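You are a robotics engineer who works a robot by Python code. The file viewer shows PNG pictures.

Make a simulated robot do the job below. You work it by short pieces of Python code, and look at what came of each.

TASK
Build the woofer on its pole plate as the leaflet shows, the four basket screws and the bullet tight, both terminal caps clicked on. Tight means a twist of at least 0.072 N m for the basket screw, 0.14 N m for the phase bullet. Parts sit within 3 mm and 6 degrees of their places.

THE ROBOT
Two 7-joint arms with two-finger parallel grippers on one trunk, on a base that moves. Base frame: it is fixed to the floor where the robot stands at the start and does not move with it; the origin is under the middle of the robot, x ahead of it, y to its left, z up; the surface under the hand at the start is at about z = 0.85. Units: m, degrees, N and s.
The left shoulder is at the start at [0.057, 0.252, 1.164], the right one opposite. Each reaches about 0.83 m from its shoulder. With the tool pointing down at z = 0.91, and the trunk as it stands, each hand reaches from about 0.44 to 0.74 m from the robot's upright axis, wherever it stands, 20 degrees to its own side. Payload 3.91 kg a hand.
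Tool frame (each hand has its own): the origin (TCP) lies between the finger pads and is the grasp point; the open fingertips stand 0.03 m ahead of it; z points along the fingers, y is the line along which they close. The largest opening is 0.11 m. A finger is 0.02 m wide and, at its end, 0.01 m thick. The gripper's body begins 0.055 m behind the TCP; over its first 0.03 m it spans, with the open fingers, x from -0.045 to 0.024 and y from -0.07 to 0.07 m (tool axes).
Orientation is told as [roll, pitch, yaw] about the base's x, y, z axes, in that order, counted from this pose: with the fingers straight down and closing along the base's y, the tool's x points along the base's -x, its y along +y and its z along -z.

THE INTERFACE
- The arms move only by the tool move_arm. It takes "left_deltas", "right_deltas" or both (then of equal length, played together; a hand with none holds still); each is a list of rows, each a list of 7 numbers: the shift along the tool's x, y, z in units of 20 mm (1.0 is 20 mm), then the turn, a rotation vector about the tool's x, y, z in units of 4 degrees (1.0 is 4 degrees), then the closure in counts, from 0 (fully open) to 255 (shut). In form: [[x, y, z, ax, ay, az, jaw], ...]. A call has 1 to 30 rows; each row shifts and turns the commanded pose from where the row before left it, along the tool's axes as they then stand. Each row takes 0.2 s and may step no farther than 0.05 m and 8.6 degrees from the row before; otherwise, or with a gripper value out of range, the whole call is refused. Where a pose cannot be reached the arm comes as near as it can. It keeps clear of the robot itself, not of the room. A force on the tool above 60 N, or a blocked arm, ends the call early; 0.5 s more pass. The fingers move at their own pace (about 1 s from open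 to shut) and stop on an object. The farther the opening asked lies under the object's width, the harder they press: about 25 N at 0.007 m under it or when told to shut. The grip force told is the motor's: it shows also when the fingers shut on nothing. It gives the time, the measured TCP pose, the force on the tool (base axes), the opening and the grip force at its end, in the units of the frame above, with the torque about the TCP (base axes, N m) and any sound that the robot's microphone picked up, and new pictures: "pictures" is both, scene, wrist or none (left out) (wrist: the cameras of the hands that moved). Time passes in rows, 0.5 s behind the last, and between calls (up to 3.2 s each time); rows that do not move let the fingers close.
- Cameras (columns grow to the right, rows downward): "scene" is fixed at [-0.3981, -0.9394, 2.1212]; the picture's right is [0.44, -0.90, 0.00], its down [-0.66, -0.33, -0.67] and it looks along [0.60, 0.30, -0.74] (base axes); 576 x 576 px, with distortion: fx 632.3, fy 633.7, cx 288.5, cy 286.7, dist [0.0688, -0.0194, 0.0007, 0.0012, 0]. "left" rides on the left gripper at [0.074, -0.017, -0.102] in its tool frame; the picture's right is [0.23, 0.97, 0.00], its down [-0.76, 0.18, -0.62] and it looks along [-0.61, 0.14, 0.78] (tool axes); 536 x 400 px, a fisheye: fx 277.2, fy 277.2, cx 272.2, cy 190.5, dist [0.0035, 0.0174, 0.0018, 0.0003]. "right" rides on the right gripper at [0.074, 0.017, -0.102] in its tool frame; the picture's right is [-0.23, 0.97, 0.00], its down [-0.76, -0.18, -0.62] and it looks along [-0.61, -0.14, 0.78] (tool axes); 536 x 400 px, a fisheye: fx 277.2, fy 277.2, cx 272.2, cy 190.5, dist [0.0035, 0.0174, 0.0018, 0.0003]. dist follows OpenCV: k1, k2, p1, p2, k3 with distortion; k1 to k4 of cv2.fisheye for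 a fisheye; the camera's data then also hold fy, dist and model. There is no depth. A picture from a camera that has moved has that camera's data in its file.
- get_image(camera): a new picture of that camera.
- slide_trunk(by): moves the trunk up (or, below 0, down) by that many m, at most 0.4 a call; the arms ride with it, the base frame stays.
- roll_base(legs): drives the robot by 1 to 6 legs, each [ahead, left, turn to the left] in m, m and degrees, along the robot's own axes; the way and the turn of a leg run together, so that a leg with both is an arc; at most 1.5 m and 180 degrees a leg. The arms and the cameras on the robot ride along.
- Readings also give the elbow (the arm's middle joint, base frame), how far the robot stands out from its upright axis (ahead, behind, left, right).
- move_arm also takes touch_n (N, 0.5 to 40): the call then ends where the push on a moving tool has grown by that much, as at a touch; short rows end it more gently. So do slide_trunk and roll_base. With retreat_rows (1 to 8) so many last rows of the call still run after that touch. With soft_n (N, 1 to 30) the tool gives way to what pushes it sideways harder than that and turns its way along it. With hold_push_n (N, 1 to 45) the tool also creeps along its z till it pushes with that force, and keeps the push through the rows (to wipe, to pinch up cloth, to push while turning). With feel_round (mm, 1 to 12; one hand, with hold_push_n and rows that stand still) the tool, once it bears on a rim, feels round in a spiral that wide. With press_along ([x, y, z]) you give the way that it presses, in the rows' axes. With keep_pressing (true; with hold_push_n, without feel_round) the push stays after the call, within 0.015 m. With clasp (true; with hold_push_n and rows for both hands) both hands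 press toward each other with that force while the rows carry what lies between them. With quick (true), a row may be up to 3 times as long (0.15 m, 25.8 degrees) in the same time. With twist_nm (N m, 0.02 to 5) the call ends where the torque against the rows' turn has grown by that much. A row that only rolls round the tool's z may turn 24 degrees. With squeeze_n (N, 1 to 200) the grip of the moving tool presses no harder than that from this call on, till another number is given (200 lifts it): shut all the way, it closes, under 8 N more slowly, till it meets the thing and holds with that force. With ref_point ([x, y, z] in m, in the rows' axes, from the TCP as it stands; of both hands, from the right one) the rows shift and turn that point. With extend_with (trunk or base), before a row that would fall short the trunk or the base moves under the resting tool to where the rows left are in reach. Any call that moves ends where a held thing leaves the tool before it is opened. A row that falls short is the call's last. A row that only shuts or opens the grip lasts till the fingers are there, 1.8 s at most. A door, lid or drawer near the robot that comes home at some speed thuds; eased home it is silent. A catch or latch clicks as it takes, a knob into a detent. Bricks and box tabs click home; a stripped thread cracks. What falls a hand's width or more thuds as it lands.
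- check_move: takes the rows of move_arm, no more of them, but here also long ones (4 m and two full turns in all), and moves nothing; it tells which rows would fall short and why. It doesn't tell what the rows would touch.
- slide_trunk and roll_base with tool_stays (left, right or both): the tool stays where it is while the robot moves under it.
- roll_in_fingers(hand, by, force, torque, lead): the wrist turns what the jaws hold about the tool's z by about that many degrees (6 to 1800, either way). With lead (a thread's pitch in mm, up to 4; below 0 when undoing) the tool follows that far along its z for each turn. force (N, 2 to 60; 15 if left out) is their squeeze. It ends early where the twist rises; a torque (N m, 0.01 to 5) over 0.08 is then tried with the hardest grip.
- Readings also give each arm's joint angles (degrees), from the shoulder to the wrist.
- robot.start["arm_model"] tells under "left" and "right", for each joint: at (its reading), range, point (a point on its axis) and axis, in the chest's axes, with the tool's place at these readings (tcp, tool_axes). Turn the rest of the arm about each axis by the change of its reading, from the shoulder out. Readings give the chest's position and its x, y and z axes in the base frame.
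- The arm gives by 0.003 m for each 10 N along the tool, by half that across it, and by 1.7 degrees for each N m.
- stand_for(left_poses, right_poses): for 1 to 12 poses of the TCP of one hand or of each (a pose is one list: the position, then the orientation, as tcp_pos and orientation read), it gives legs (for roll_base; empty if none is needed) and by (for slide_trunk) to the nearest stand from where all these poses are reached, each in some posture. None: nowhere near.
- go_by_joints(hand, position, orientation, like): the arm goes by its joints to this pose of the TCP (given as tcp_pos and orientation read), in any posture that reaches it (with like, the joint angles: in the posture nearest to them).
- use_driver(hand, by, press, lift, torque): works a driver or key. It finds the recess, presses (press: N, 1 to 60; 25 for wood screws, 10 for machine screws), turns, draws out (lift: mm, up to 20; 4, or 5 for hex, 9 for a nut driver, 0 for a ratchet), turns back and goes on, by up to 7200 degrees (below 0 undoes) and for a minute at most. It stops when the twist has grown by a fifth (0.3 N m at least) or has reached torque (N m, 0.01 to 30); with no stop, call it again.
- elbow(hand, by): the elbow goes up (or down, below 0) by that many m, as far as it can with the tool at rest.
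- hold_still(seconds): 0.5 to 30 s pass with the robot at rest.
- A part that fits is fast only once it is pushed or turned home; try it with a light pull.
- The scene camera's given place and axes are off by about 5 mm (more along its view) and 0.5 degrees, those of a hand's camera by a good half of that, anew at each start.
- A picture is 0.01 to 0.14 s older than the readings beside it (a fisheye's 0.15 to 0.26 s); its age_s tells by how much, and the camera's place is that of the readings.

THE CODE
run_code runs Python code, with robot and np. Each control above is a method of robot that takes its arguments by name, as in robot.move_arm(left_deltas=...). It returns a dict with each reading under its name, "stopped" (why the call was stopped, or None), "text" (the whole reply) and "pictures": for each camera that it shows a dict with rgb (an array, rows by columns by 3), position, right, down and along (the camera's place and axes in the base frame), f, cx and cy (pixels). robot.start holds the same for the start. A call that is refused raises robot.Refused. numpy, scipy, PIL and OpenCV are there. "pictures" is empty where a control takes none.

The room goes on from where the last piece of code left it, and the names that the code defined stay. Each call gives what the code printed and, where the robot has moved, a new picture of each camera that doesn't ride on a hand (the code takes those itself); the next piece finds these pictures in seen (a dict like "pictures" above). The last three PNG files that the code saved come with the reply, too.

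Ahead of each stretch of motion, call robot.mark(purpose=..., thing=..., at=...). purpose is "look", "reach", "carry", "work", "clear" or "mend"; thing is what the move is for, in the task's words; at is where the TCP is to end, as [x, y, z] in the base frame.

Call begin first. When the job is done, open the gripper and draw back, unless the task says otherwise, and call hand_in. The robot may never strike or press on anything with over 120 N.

Request:
begin()

```text
The code runs in /workdir/runs/start0.
t: 0.0
left_tcp_pos: [0.3609, -0.0599, 1.1392]
left_orientation: [0.0, 0.1, 0.0]
left_force: [-0.1, -0.1, 1.2]
left_ft_torque: [0.0, 0.02, 0.03]
left_finger_gap: 0.1102
left_grip_force: 0.1
left_joint angles: [129.0, 2.9, -76.2, 98.0, -72.9, 101.8, -81.2]
left_elbow: [0.3781, 0.2396, 1.256]
right_tcp_pos: [0.3385, -0.365, 1.2155]
right_orientation: [-0.1, 0.0, 0.0]
right_force: [-0.1, 0.8, 0.1]
right_ft_torque: [0.01, -0.02, 0.01]
right_finger_gap: 0.11
right_grip_force: 0.0
right_joint angles: [20.8, 118.6, 32.7, 116.4, -51.2, 99.7, -140.9]
right_elbow: [0.0897, -0.5365, 1.3401]
trunk travel left (down, up): [-0.425, 0.089]
robot x, y, heading: [0.0013, 0.0029, 0.1]
stands out: [0.446, 0.28, 0.315, 0.617]
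chest position: [0.038, -0.0003, 1.1716]
chest axes: [[0.913, 0.0, -0.4079], [0.0, 1.0, 0.0], [0.4079, 0.0, 0.913]]
at 0 s; pictures: scene
```

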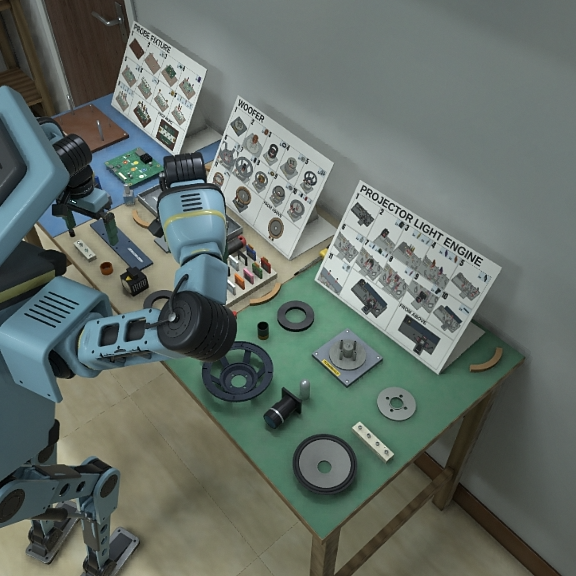

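```python
from PIL import Image
import cv2
print(robot.start.keys())
print(robot.start['arm_model'])
def save(p,name,scale=1,crop=None):
    im=Image.fromarray(p['rgb'])
    if crop: im=im.crop(crop)
    if scale!=1: im=im.resize((int(im.width*scale),int(im.height*scale)),Image.LANCZOS)
    im.save(name)
S={}
for c in ['scene','left','right']:
    r=robot.get_image(camera=c)
    S[c]=r['pictures'][c]
    print({k:v for k,v in S[c].items() if k!='rgb'})
save(S['scene'],'s.png',2);save(S['left'],'l.png',2);save(S['right'],'r.png',2)
```

```text
dict_keys(['stopped', 'text', 't', 'left_tcp_pos', 'left_orientation', 'left_force', 'left_ft_torque', 'left_finger_gap', 'left_grip_force', 'left_joint angles', 'left_elbow', 'right_tcp_pos', 'right_orientation', 'right_force', 'right_ft_torque', 'right_finger_gap', 'right_grip_force', 'right_joint angles', 'right_elbow', 'trunk travel left (down, up)', 'robot x, y, heading', 'stands out', 'chest position', 'chest axes', 'pictures', 'arm_model'])
{'left': {'at': [128.97, 2.92, -76.17, 98.04, -72.86, 101.84, -81.25], 'range': [[-66.0, 170.0], [-23.0, 147.0], [-147.0, 147.0], [2.0, 144.0], [-164.0, 164.0], [-115.0, 115.0], [-172.0, 172.0]], 'point': [[0.02, 0.182, 0.0], [0.02, 0.252, 0.0], [0.0975, 0.2571, 0.0627], [0.2751, 0.2399, 0.2155], [0.2761, 0.1422, 0.2476], [0.2302, -0.0599, 0.2741], [0.2527, -0.0599, 0.2239]], 'axis': [[0.0, -1.0, 0.0], [-0.6289, 0.0, 0.7775], [-0.7765, -0.0509, -0.628], [0.6201, -0.2388, -0.7473], [0.2195, 0.9673, -0.127], [0.9025, -0.1519, 0.4031], [-0.4078, 0.0003, 0.9131]], 'slides': [False, False, False, False, False, False, False], 'tcp': [0.3077, -0.0599, 0.1006], 'tool_axes': [[-0.9131, -0.0003, -0.4078], [-0.0002, 1.0, -0.0004], [0.4078, -0.0003, -0.9131]]}, 'right': {'at': [20.77, 118.6, 32.74, 116.38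, -51.24, 99.73, -140.86], 'range': [[-66.0, 170.0], [-23.0, 147.0], [-147.0, 147.0], [2.0, 144.0], [-164.0, 164.0], [-115.0, 115.0], [-172.0, 172.0]], 'point': [[0.02, -0.182, 0.0], [0.02, -0.252, 0.0], [0.0031, -0.3397, 0.0447], [-0.0179, -0.5364, 0.1712], [0.0476, -0.4955, 0.2389], [0.179, -0.3655, 0.3363], [0.2015, -0.3655, 0.2861]], 'axis': [[0.0, -1.0, 0.0], [-0.935, 0.0, -0.3546], [-0.1697, -0.878, 0.4475], [-0.7675, 0.4026, 0.4988], [0.6292, 0.622, 0.4661], [-0.5761, 0.7758, -0.2574], [0.4079, 0.0, -0.913]], 'slides': [False, False, False, False, False, False, False], 'tcp': [0.2565, -0.3655, 0.1629], 'tool_axes': [[-0.913, 0.0002, -0.4079], [0.0002, 1.0, 0.0], [0.4079, 0.0, -0.913]]}}
{'position': array([-0.3981, -0.9394,  2.1212]), 'right': array([ 0.444, -0.896,  0.   ]), 'down': array([-0.6642, -0.3292, -0.6711]), 'along': array([ 0.6013,  0.298 , -0.7413]), 'f': 632.3, 'cx': 288.5, 'cy': 286.7, 'fy': 633.7, 'dist': array([ 0.0688, -0.0194,  0.0007,  0.0012,  0.    ]), 'model': 'radial', 'age_s': 0.033}
{'position': array([ 0.2874, -0.0784,  1.2404]), 'right': array([-2.292e-01,  9.734e-01, -3.000e-04]), 'down': array([0.7609, 0.1795, 0.6235]), 'along': array([ 0.607 ,  0.1427, -0.7818]), 'f': 277.2, 'cx': 272.2, 'cy': 190.5, 'fy': 277.2, 'dist': array([0.0035, 0.0174, 0.0018, 0.0003]), 'model': 'fisheye', 'age_s': 0.222}
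{'position': array([ 0.2653, -0.3498,  1.3179]), 'right': array([ 2.267e-01,  9.740e-01, -2.000e-04]), 'down': array([ 0.7618, -0.1771,  0.6231]), 'along': array([ 0.6068, -0.1415, -0.7821]), 'f': 277.2, 'cx': 272.2, 'cy': 190.5, 'fy': 277.2, 'dist': array([0.0035, 0.0174, 0.0018, 0.0003]), 'model': 'fisheye', 'age_s': 0.231}
at 0 s; pictures: s.png, l.png, r.png
```

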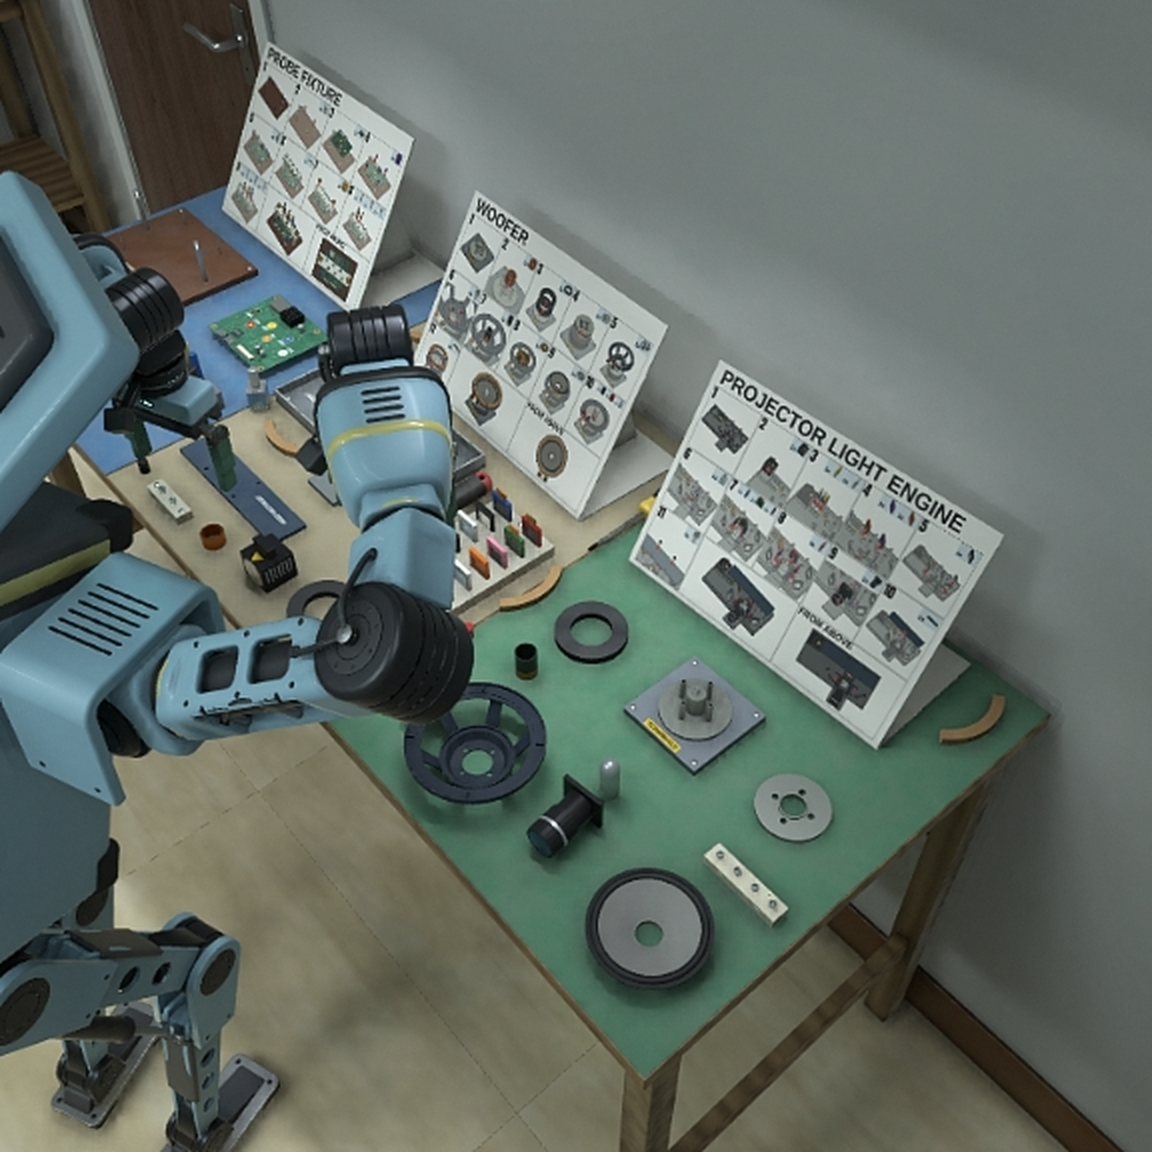

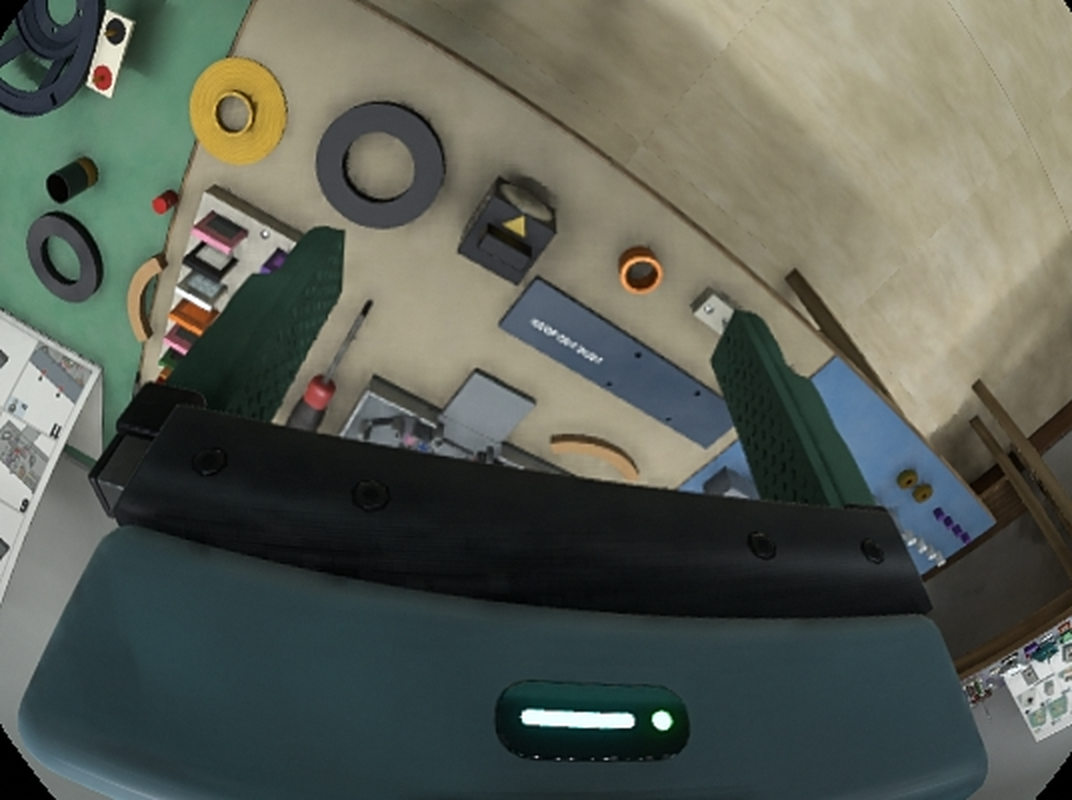

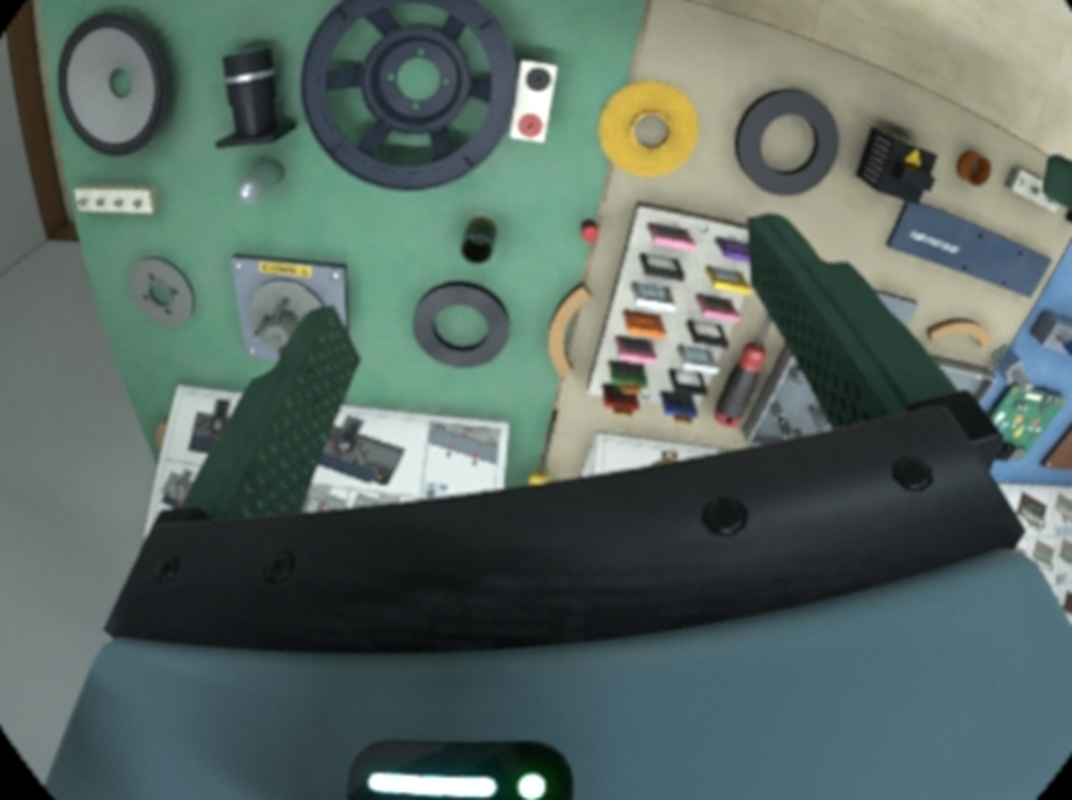

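```python
from scipy.spatial.transform import Rotation as Rot
def grab(c,n=1):
    ps=[robot.get_image(camera=c)['pictures'][c] for i in range(n)]
    p=dict(ps[-1]); p['rgb']=np.clip(np.mean([q['rgb'].astype(float) for q in ps],0)+.5,0,255).astype(np.uint8)
    return p
def KD(p):
    return np.array([[p['f'],0,p['cx']],[0,p['fy'],p['cy']],[0,0,1.]]),np.array(p['dist'],float)
def Rc(p):
    M=np.array([p['right'],p['down'],p['along']],float).T
    u,s,vt=np.linalg.svd(M); return u@vt
def ray(p,uv):
    uv=np.array(uv,float).reshape(-1,1,2);K,D=KD(p)
    if p['model']=='fisheye':
        x=(uv[:,0,0]-p['cx'])/p['f'];y=(uv[:,0,1]-p['cy'])/p['fy']
        rd=np.hypot(x,y);th=rd.copy()
        for i in range(20):
            t2=th*th
            th=th-(th*(1+D[0]*t2+D[1]*t2**2+D[2]*t2**3+D[3]*t2**4)-rd)/(1+3*D[0]*t2+5*D[1]*t2**2+7*D[2]*t2**3+9*D[3]*t2**4)
        s=np.sin(th)/np.maximum(rd,1e-9)
        d=np.stack([x*s,y*s,np.cos(th)],1)
    else:
        n=cv2.undistortPoints(uv,K,D).reshape(-1,2); d=np.c_[n,np.ones(len(n))]
    d=d@Rc(p).T
    return d/np.linalg.norm(d,axis=1,keepdims=True)
def onz(p,uv,z):
    d=ray(p,uv);o=np.array(p['position'])
    r=o+d*((z-o[2])/d[:,2])[:,None]
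    return r[0] if len(r)==1 else r
def proj(p,P):
    P=np.array(P,float).reshape(-1,3);X=(P-np.array(p['position']))@Rc(p);K,D=KD(p)
    if p['model']=='fisheye':
        r=np.hypot(X[:,0],X[:,1]);th=np.arctan2(r,X[:,2]);t2=th*th
        rd=th*(1+D[0]*t2+D[1]*t2**2+D[2]*t2**3+D[3]*t2**4)
        s=rd/np.maximum(r,1e-12)
        return np.stack([p['cx']+p['f']*X[:,0]*s,p['cy']+p['fy']*X[:,1]*s],1)
    x=X[:,0]/X[:,2];y=X[:,1]/X[:,2];r2=x*x+y*y
    k=1+D[0]*r2+D[1]*r2**2+D[4]*r2**3
    xd=x*k+2*D[2]*x*y+D[3]*(r2+2*x*x);yd=y*k+D[2]*(r2+2*y*y)+2*D[3]*x*y
    return np.stack([p['cx']+p['f']*xd,p['cy']+p['fy']*yd],1)
def tri(obs):
    A=np.zeros((3,3));b=np.zeros(3)
    for p,uv in obs:
        d=ray(p,uv)[0];M=np.eye(3)-np.outer(d,d);A+=M;b+=M@np.array(p['position'])
    X=np.linalg.solve(A,b)
    return X,[np.round(proj(p,X)[0]-np.array(uv),1) for p,uv in obs]
def sample(p,P,shape):
    uv=proj(p,P).astype(np.float32)
    return cv2.remap(p['rgb'],uv[:,0].reshape(shape),uv[:,1].reshape(shape),cv2.INTER_CUBIC)
def ortho(p,c,half,z,name=None,N=900,grid=0.01,gain=1.0,hy=None):
    # top view: image up = +x, image left = +y
    hy=hy or half; s=2*max(half,hy)/N; nx=int(round(2*half/s)); ny=int(round(2*hy/s))
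    xs=c[0]+half-(np.arange(nx)+.5)*s; ys=c[1]+hy-(np.arange(ny)+.5)*s
    X,Y=np.meshgrid(xs,ys,indexing='ij')
    im=sample(p,np.stack([X.ravel(),Y.ravel(),np.full(X.size,z)],1),X.shape)
    if gain!=1: im=np.clip(255*(im/255.)**(1/gain),0,255).astype(np.uint8)
    im=np.ascontiguousarray(im)
    if grid:
        for x in np.arange(np.ceil((c[0]-half)/grid),np.floor((c[0]+half)/grid)+1)*grid:
            v=int(round((c[0]+half-x)/s-.5));cv2.line(im,(0,v),(12,v),(255,255,0),1);cv2.putText(im,'%.3f'%x,(14,v+4),0,.38,(255,255,0),1)
            for y in np.arange(np.ceil((c[1]-hy)/grid),np.floor((c[1]+hy)/grid)+1)*grid:
                u=int(round((c[1]+hy-y)/s-.5));cv2.circle(im,(u,v),1,(255,0,255),-1)
        for y in np.arange(np.ceil((c[1]-hy)/grid),np.floor((c[1]+hy)/grid)+1)*grid:
            u=int(round((c[1]+hy-y)/s-.5));cv2.line(im,(u,0),(u,12),(255,255,0),1);cv2.putText(im,'%.3f'%y,(u-20,24),0,.35,(255,255,0),1)
    if name: Image.fromarray(im).save(name)
    return im
np.set_printoptions(precision=4,suppress=True,linewidth=160)
S0={c:grab(c,8) for c in ['scene','left','right']}
save(S0['scene'],'a.png',6,(195,85,345,270))
ortho(S0['scene'],(0.6,-0.25),0.35,0.85,'b.png',N=1400,grid=0.05,hy=0.7)
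ortho(S0['right'],(0.6,-0.25),0.35,0.85,'c.png',N=1400,grid=0.05,hy=0.7)
```

```text
at 0 s; pictures: a.png, b.png, c.png
```

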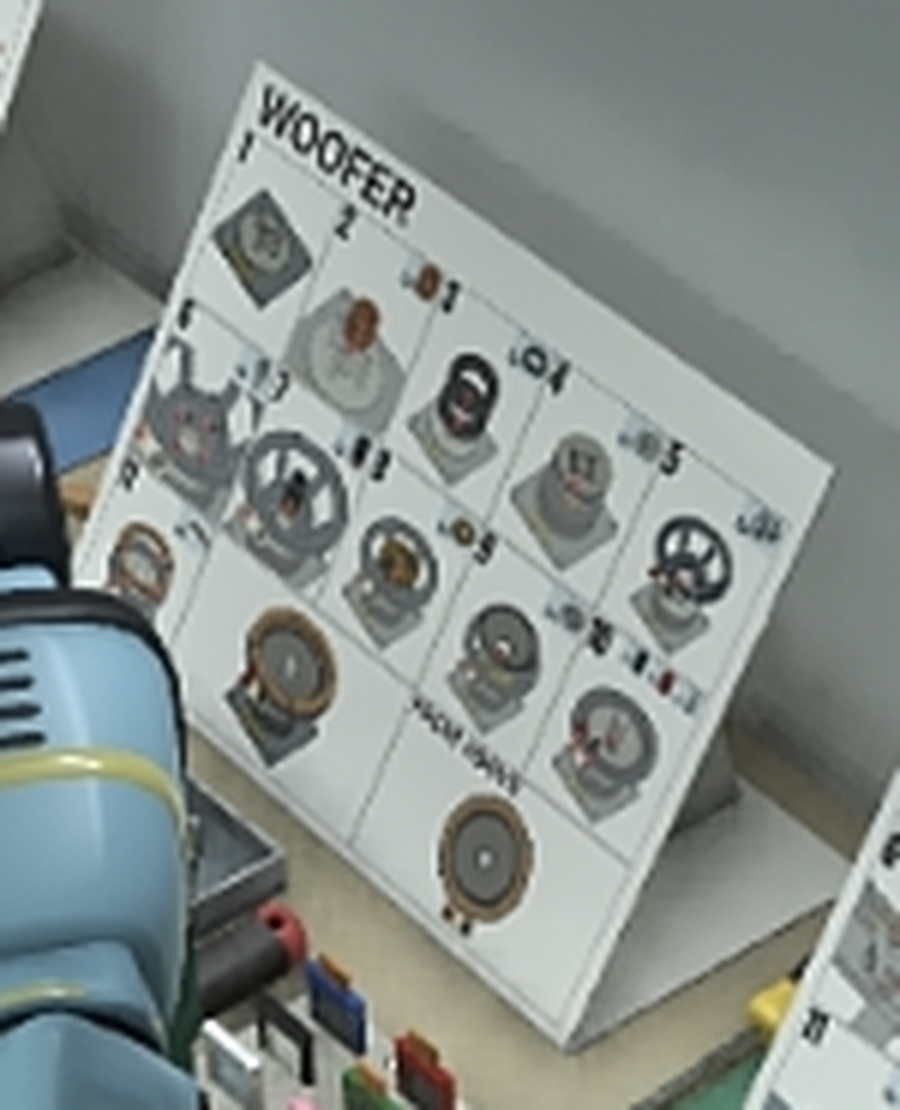

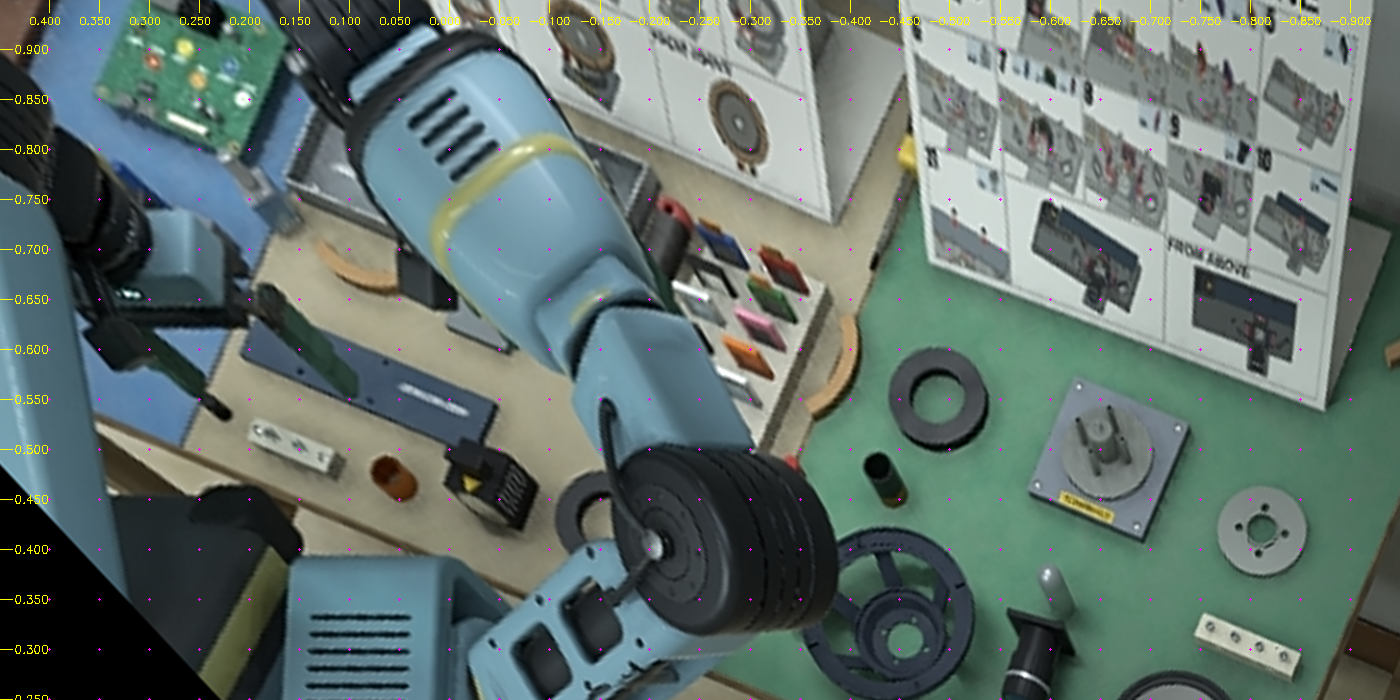

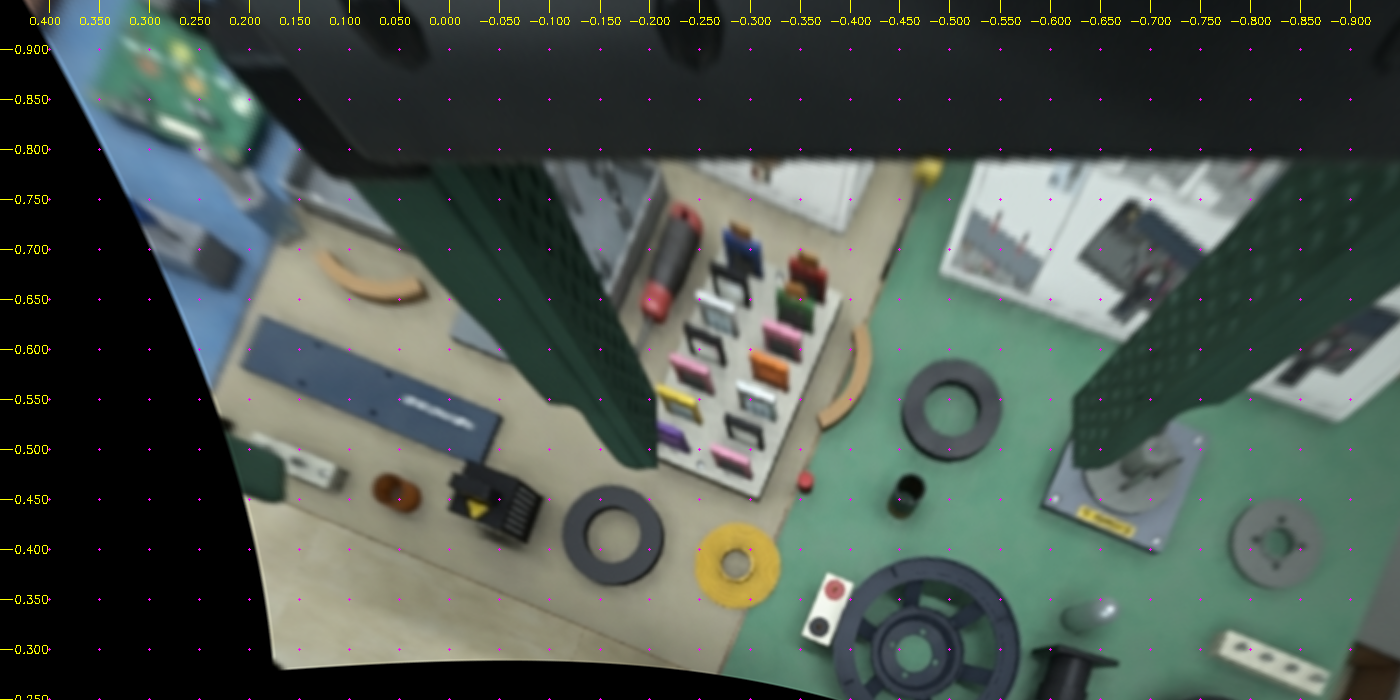

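```python
sc=S0['scene']
BR=onz(sc,(289.2,260),0.85); print(BR)
# other leaflet for direction
a=onz(sc,(314.5,281),0.85);b=onz(sc,(439,374),0.85);print(a,b,np.linalg.norm(a-b),np.degrees(np.arctan2(*(a-b)[[1,0]])))
from scipy.optimize import least_squares
def lf(q):
    yaw,tilt,W,H=q
    l=np.array([-np.sin(yaw),np.cos(yaw),0]);f=np.array([np.cos(yaw),np.sin(yaw),0]);u=f*np.sin(tilt)+np.array([0,0,np.cos(tilt)])
    return l,u,np.array([BR+u*H,BR+u*H+l*W,BR+l*W])
def res(q):
    l,u,P=lf(q);uv=proj(sc,P)
    return np.r_[uv[0]-(333.8,163),uv[1]-(238,95.3),(q[0]-np.radians(-21))*20]
o=least_squares(res,[-.4,.4,.4,.3]);print(np.degrees(o.x[:2]),o.x[2:],o.fun)
Ll,Lu,LP=lf(o.x);LW,LH=o.x[2:];print(LP)
R0=np.diag([-1.,1,-1])
def ori2R(o): return Rot.from_euler('xyz',o,degrees=True).as_matrix()@R0
def R2ori(R): return Rot.from_matrix(R@R0).as_euler('xyz',degrees=True)
ST=dict(robot.start)
def upd(r):
    for k,v in r.items():
        if k not in('pictures',): ST[k]=v
    return r
def pose(h): return np.array(ST[h+'_tcp_pos'],float),ori2R(ST[h+'_orientation'])
for h in['left','right']:
    p,R=pose(h); print(h,(np.array(S0[h]['position'])-p)@R, R.T@Rc(S0[h]))
# table corners
for uv in [(322,540),(524,357.5),(39,222),(53,236)]: print(onz(sc,uv,0.85))
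save(sc,'a.png',5,(40,170,290,350))
save(S0['left'],'b.png',4,(0,0,300,260))
save(S0['left'],'c.png',4,(236,60,536,320))
```

```text
[ 0.7247 -0.3852  0.85  ]
[ 0.6834 -0.4828  0.85  ] [ 0.5408 -0.8769  0.85  ] 0.4191130341345117 70.11430420867295
[-23.954   30.0142] [0.4186 0.3022] [ 0.0984 -0.141  -0.1118  0.1584 -1.0311]
[[ 0.8628 -0.4466  1.1117]
 [ 1.0328 -0.064   1.1117]
 [ 0.8947 -0.0026  0.85  ]]
left [ 0.0737 -0.0185 -0.1011] [[ 0.2293 -0.7598 -0.6083]
 [ 0.9734  0.1794  0.1427]
 [ 0.0007 -0.6249  0.7807]]
right [ 0.0732  0.015  -0.1024] [[-0.2267 -0.7618 -0.6068]
 [ 0.974  -0.1782 -0.1401]
 [-0.0014 -0.6228  0.7824]]
[ 0.0591 -0.7864  0.85  ]
[ 0.6799 -1.0459  0.85  ]
[0.5362 0.3474 0.85  ]
[0.5073 0.2712 0.85  ]
at 0 s; pictures: a.png, b.png, c.png
```

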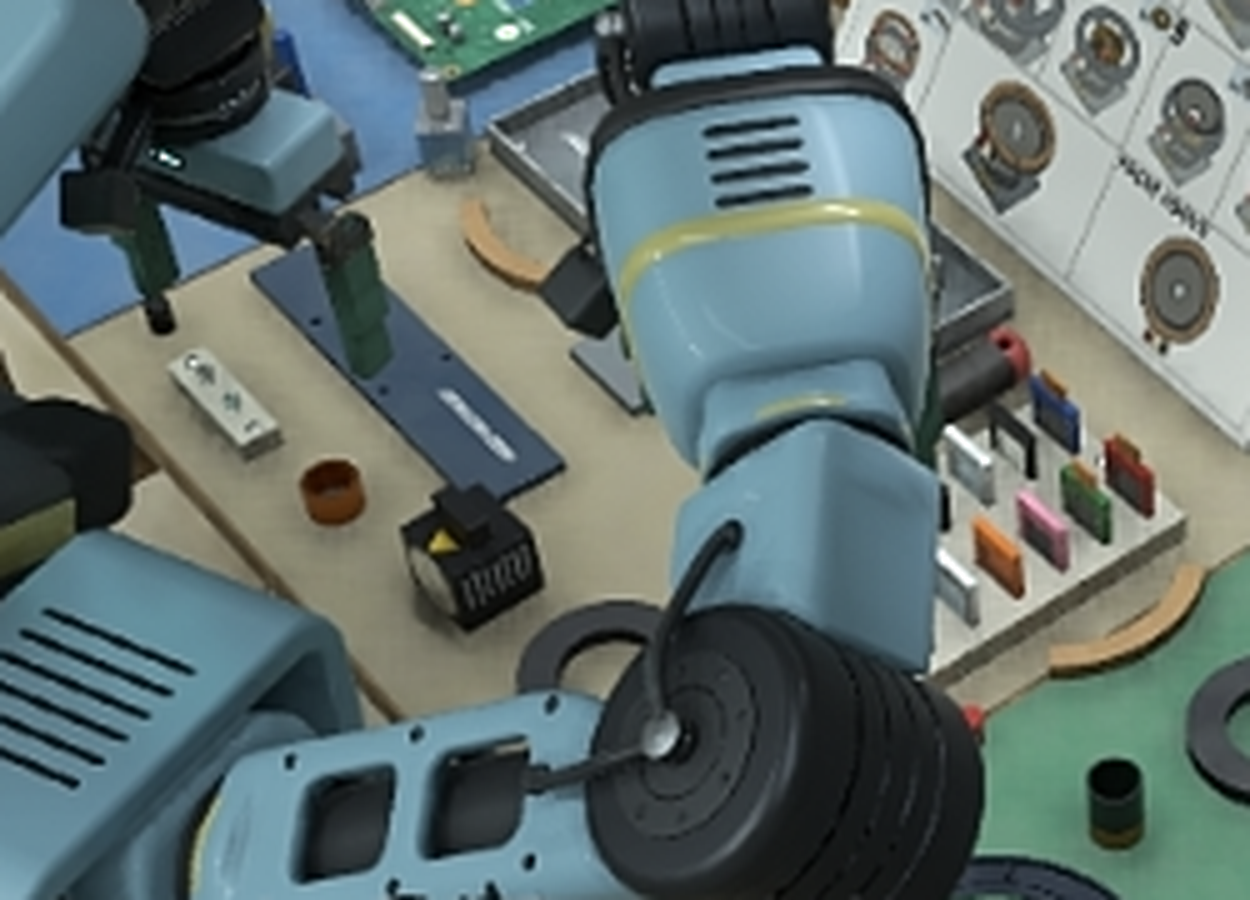

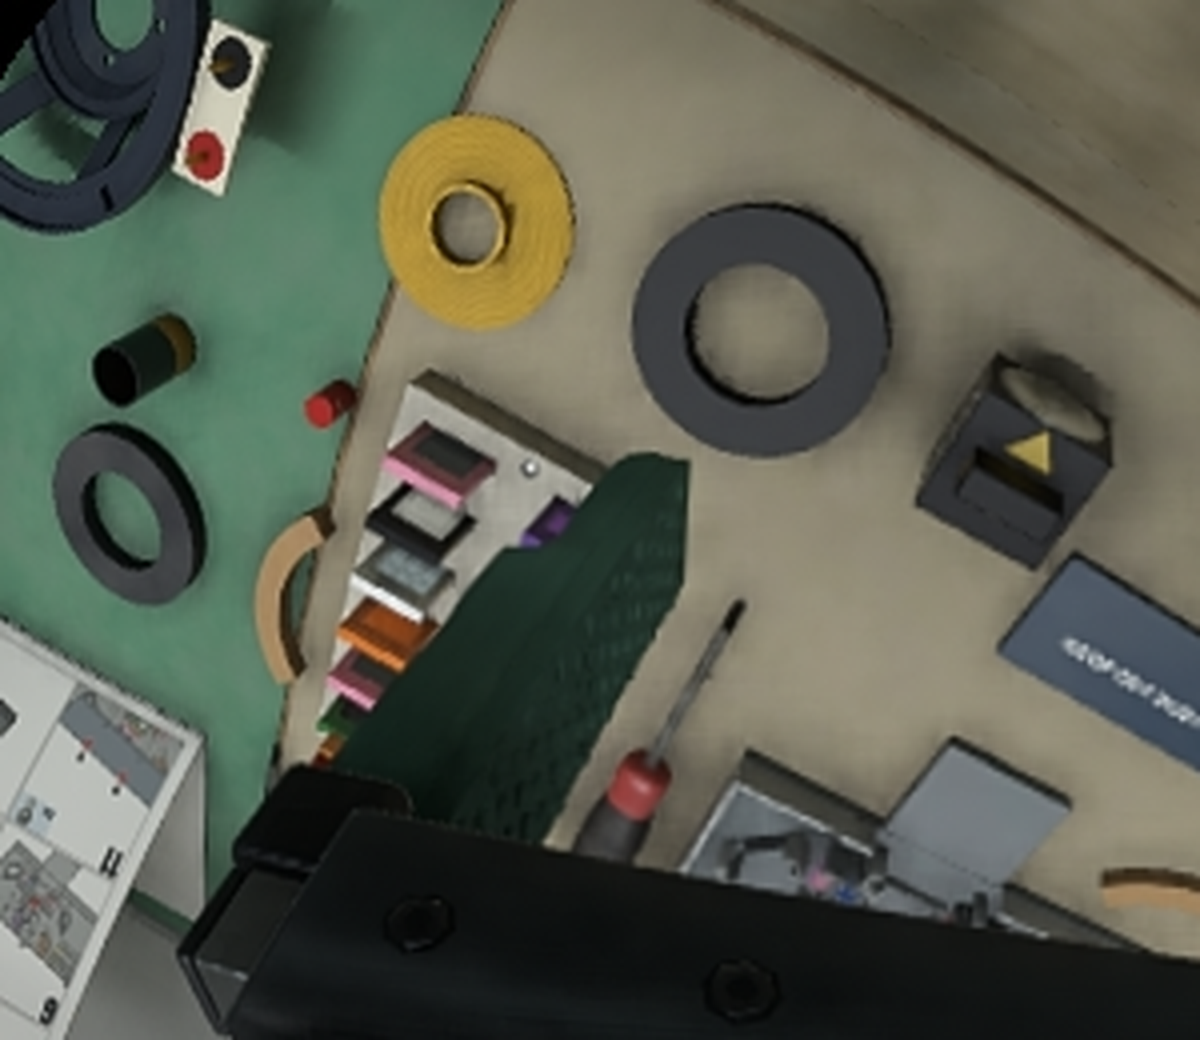

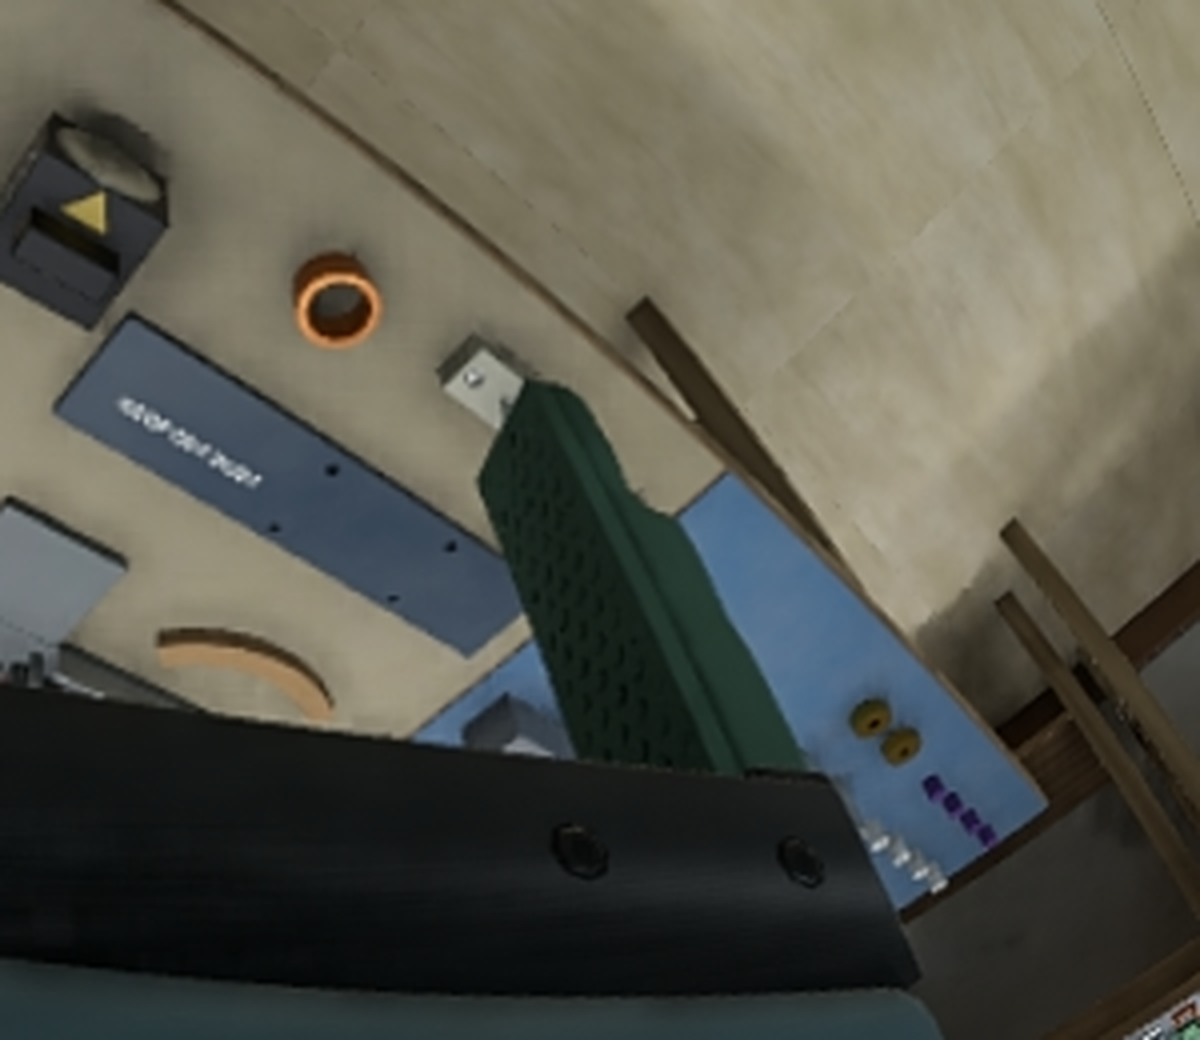

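```python
r=robot.get_image(camera='left'); print(r['text'])
AM=robot.start['arm_model']
def fk(h,q,pts=False):
    m=AM[h];R=np.eye(3);t=np.zeros(3);P=[];A=[]
    for i in range(7):
        a=np.array(m['axis'][i]);a=a/np.linalg.norm(a);p=np.array(m['point'][i])
        P.append(R@p+t);A.append(R@a)
        Ri=Rot.from_rotvec(a*np.radians(q[i]-m['at'][i])).as_matrix()
        t=R@(p-Ri@p)+t;R=R@Ri
    tp=R@np.array(m['tcp'])+t;TR=R@np.array(m['tool_axes']).T
    return (tp,TR,np.array(P),np.array(A)) if pts else (tp,TR)
def chest(): return np.array(ST['chest position']),np.array(ST['chest axes']).T
for h in ['left','right']:
    cp,cR=chest();tp,TR=fk(h,ST[h+'_joint angles']);print(cp+cR@tp,R2ori(cR@TR))
    P=np.array(AM[h]['point']);print(np.linalg.norm(P[3]-P[1]),np.linalg.norm(P[5]-P[3]),np.linalg.norm(np.array(AM[h]['tcp'])-P[5]))
JAW={'left':0,'right':0}
def rows_from(p,R,poses):
    rows=[]
    for (p2,R2,j) in poses:
        d=R.T@(np.array(p2)-p)/0.02; w=np.degrees(Rot.from_matrix(R.T@R2).as_rotvec())/4
        rows.append([float(x) for x in d]+[float(x) for x in w]+[float(j)]); p=np.array(p2);R=R2
    return rows
def chk(h,poses):
    p,R=pose(h)
    rows=rows_from(p,R,[(a,b,JAW[h]) for a,b in poses])
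    return robot.check_move(**{h+'_deltas':rows})
def Rd(yaw,pitch=0,roll=0):
    return Rot.from_euler('z',yaw,degrees=True).as_matrix()@Rot.from_euler('xy',[roll,pitch],degrees=True).as_matrix()@R0
r=chk('left',[((0.36,0.1,0.88),Rd(0))]);print(r)
for P in [(0.28,0.2,0.87),(0.3,0.0,0.87),(0.65,0.0,0.89),(0.6,-0.05,0.89),(0.3,0.7,0.87)]:
    print(P,chk('left',[(P,Rd(0))])['text'])
for uv in [(137,537),(105,570),(32,560),(70,510)]: print(onz(sc,uv,0.02))
```

```text
taken
[ 0.3602 -0.0604  1.138 ] [-0.0386 -0.0439  0.1025]
0.3341596474740779 0.30875558294547484 0.19002236710450693
[ 0.3385 -0.3657  1.2156] [0.0361 0.0148 0.032 ]
0.33410957783338086 0.30860076150262494 0.18993106644253857
{'stopped': None, 'text': 'every row is in reach', 'every row is in reach': '', 'pictures': {}}
(0.28, 0.2, 0.87) left hand would fall short: row 1 (row 1: joint 4 at its end (1 is at the shoulder); short by 0.024 m and 0.0 degrees; the last pose is in reach with the trunk moved by 0.05 m; with extend_with the robot looks for a place from which the rows are in reach)
(0.3, 0.0, 0.87) every row is in reach
(0.65, 0.0, 0.89) left hand would fall short: row 1 (row 1: the arm is stretched; short by 0.011 m and 0.0 degrees; the last pose is in reach with the trunk moved by -0.05 m; with extend_with the robot looks for a place from which the rows are in reach)
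(0.6, -0.05, 0.89) every row is in reach
(0.3, 0.7, 0.87) left hand would fall short: row 1 (row 1: joint 7 at its end (1 is at the shoulder); short by 0.133 m and 0.0 degrees; another posture of the arm reaches the last pose; with extend_with the robot looks for a place from which the rows are in reach)
[ 0.0994 -0.1394  0.02  ]
[-0.0275 -0.1094  0.02  ]
[-0.1026  0.1175  0.02  ]
[0.0753 0.1155 0.02  ]
at 0 s; pictures: scene
```

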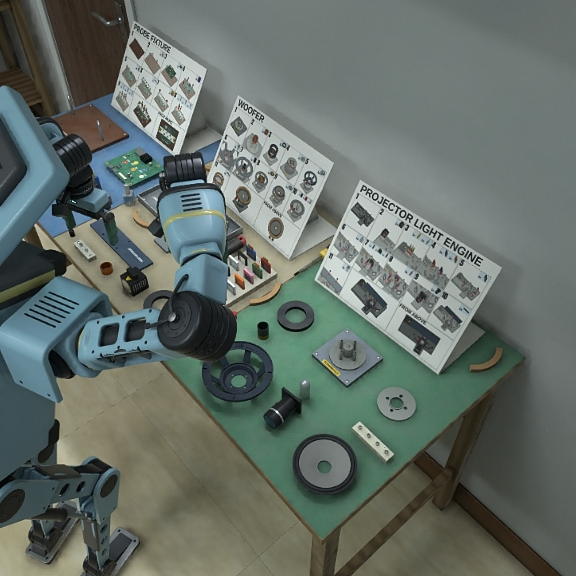

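```python
TY=-22.7
Fv=np.array([np.cos(np.radians(TY)),np.sin(np.radians(TY)),0]);Lv=np.array([-Fv[1],Fv[0],0]);Zv=np.array([0,0,1.])
def T(f,l,z): return f*Fv+l*Lv+z*Zv
def fl(p): return np.array([np.dot(p[:2],Fv[:2]),np.dot(p[:2],Lv[:2])])
lp=[[0.46,0.055,0.88,0,0,-23],[0.53,0.225,0.88,0,0,-23],[0.66,0.07,0.88,0,0,-23],[0.49,-0.66,0.9,0,0,-50],[0.49,-0.66,1.0,0,0,-50]]
rp=[[0.49,-0.66,0.9,0,0,-23],[0.3,-0.46,0.9,0,0,-23],[0.2,-0.72,0.88,0,0,-23],[0.41,-0.82,0.88,0,0,-23]]
r=robot.stand_for(left_poses=lp,right_poses=rp);print(r)
r=robot.stand_for(left_poses=lp,right_poses=rp+[[0.6,-0.96,0.88,0,0,-23]]);print(r)
print(fl(onz(sc,(107,485),0.33)),fl(onz(sc,(322,540),0.85)),fl(onz(sc,(53,236),0.85)))
save(sc,'a.png',4,(0,330,300,576))
save(sc,'b.png',5,(240,290,440,470))
```

```text
{'stopped': None, 'text': 'legs: [[0.075, -0.3, 0.0], [0.0, 0.0, -30.0]]\nby: 0.0', 'legs': [[0.075, -0.3, 0.0], [0.0, 0.0, -30.0]], 'by': 0.0, 'pictures': {}}
{'stopped': None, 'text': 'legs: None\nby: None', 'legs': None, 'by': None, 'pictures': {}}
[ 0.1367 -0.0389] [ 0.358  -0.7027] [0.3633 0.446 ]
at 0 s; pictures: scene, a.png, b.png
```

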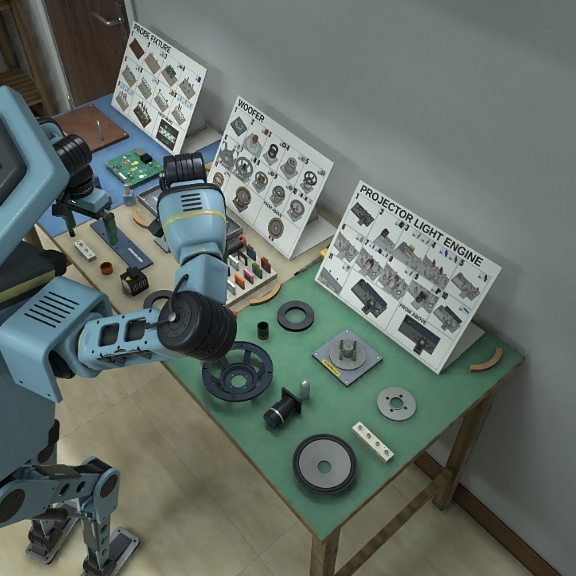

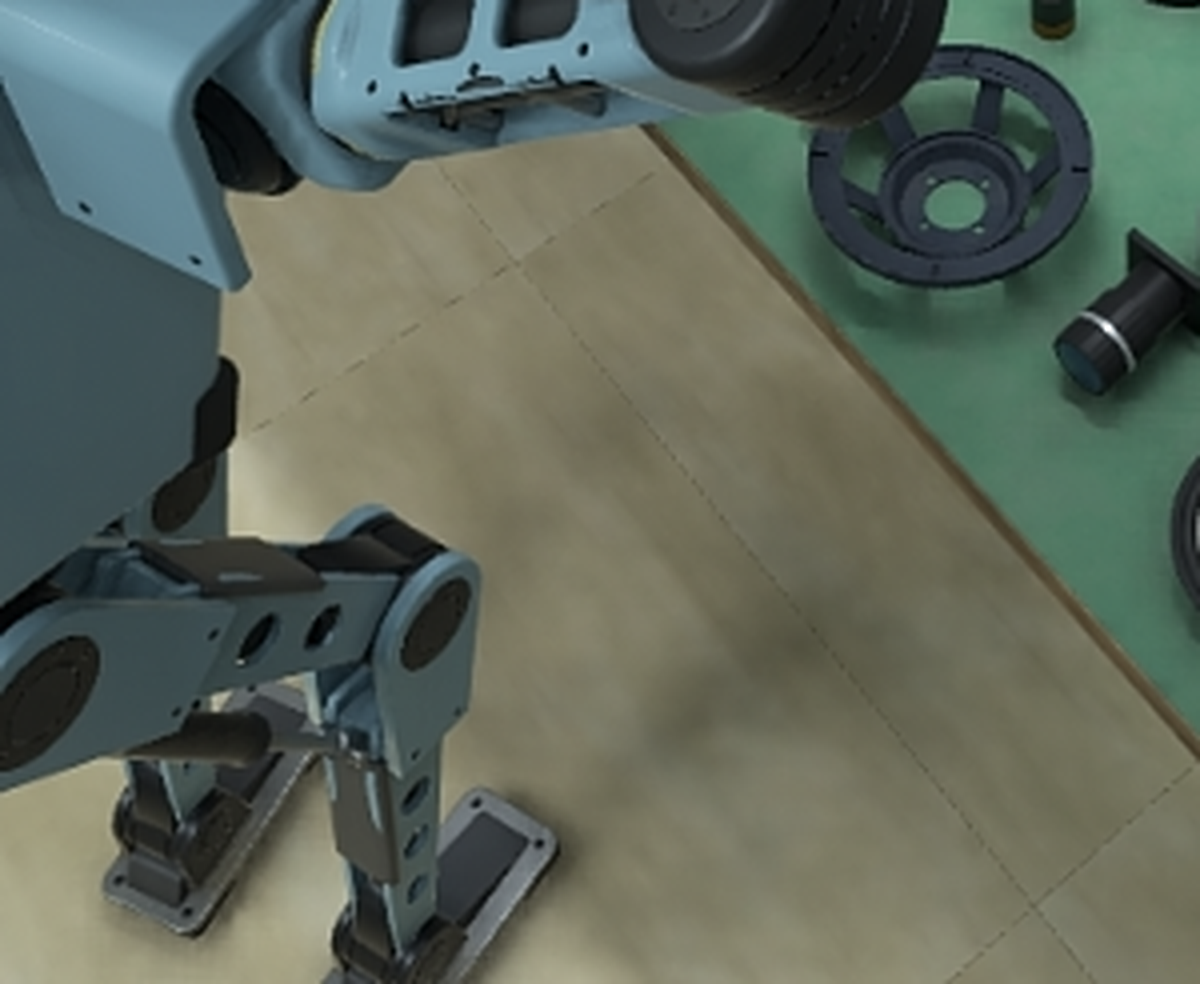

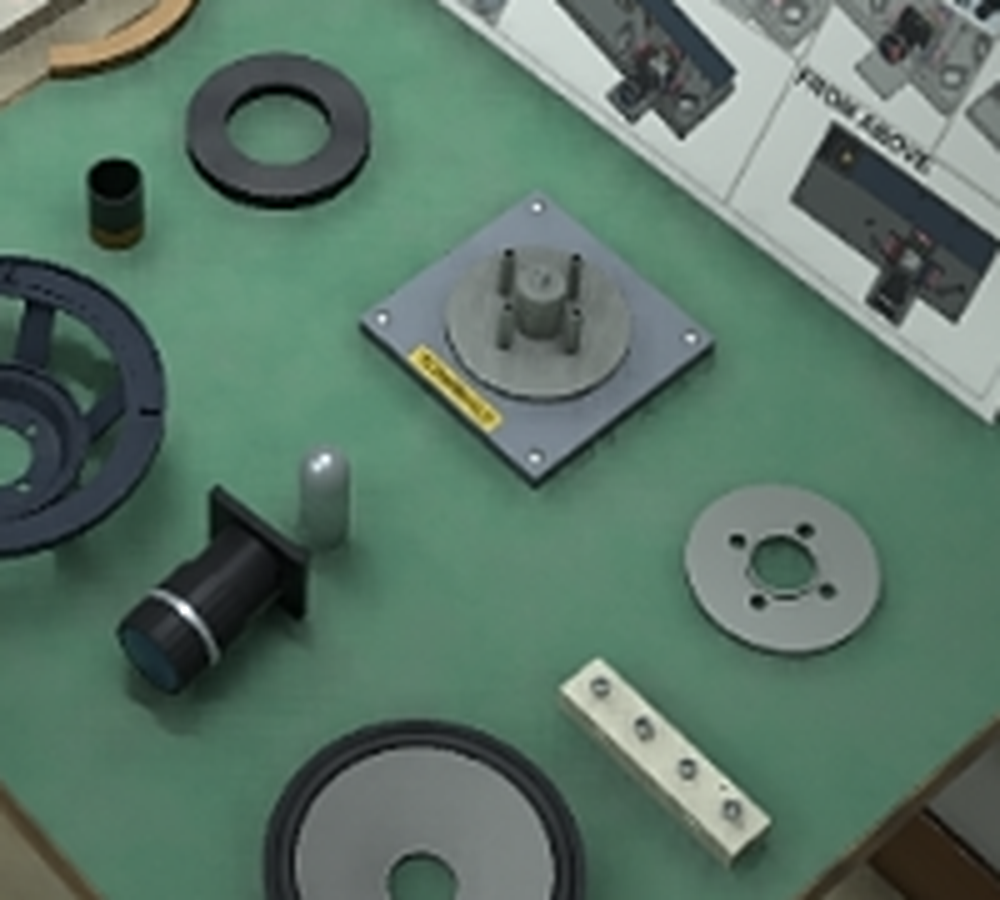

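```python
def leg_to(x,y,hd):
    x0,y0,h0=ST['robot x, y, heading'];th=np.radians(hd-h0);c,s=np.cos(np.radians(h0)),np.sin(np.radians(h0))
    d=np.array([[c,s],[-s,c]])@np.array([x-x0,y-y0])
    if abs(th)<1e-4: return [float(d[0]),float(d[1]),0.]
    V=np.array([[np.sin(th),-(1-np.cos(th))],[1-np.cos(th),np.sin(th)]])/th
    a=np.linalg.solve(V,d);return [float(a[0]),float(a[1]),float(hd-h0)]
B=T(0.125,-0.32,0);lg=leg_to(B[0],B[1],-23);print(lg)
robot.mark(purpose='reach',thing='woofer parts and pole plate',at=[0.30,-0.54,1.14])
r=upd(robot.roll_base(legs=[lg]));print(r['text'])
S1={c:grab(c,6) for c in ['scene','left','right']}
save(S1['scene'],'s.png',2);save(S1['left'],'l.png',2);save(S1['right'],'r.png',2)
for h in['left','right']:
    p,R=pose(h); print(h,(np.array(S1[h]['position'])-p)@R)
```

```text
[0.05987551706125031, -0.3436607482450949, -23.1]
t: 4.0
left_tcp_pos: [0.2976, -0.5429, 1.1389]
left_orientation: [0.0, 0.0, -22.9]
left_force: [0.9, 0.2, -0.1]
left_ft_torque: [0.01, 0.0, 0.02]
left_finger_gap: 0.1102
left_grip_force: 0.0
left_joint angles: [129.0, 2.9, -76.2, 98.0, -72.9, 101.8, -81.2]
left_elbow: [0.4319, -0.2724, 1.2565]
right_tcp_pos: [0.1589, -0.816, 1.2156]
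right_orientation: [-0.1, 0.0, -22.9]
right_force: [0.6, -0.9, -1.3]
right_ft_torque: [0.03, -0.05, 0.01]
right_finger_gap: 0.11
right_grip_force: 0.1
right_joint angles: [20.8, 118.6, 32.7, 116.4, -51.2, 99.7, -140.9]
right_elbow: [-0.1367, -0.8776, 1.3356]
trunk travel left (down, up): [-0.425, 0.089]
robot x, y, heading: [-0.0122, -0.3439, -22.8]
stands out: [0.446, 0.28, 0.314, 0.617]
chest position: [0.0242, -0.3633, 1.173]
chest axes: [[0.841, -0.3555, -0.4079], [0.3895, 0.921, 0.0004], [0.3756, -0.1592, 0.913]]
left [ 0.0738 -0.0174 -0.1022]
right [ 0.0729  0.0162 -0.1017]
at 4 s; pictures: scene, s.png, l.png, r.png
```

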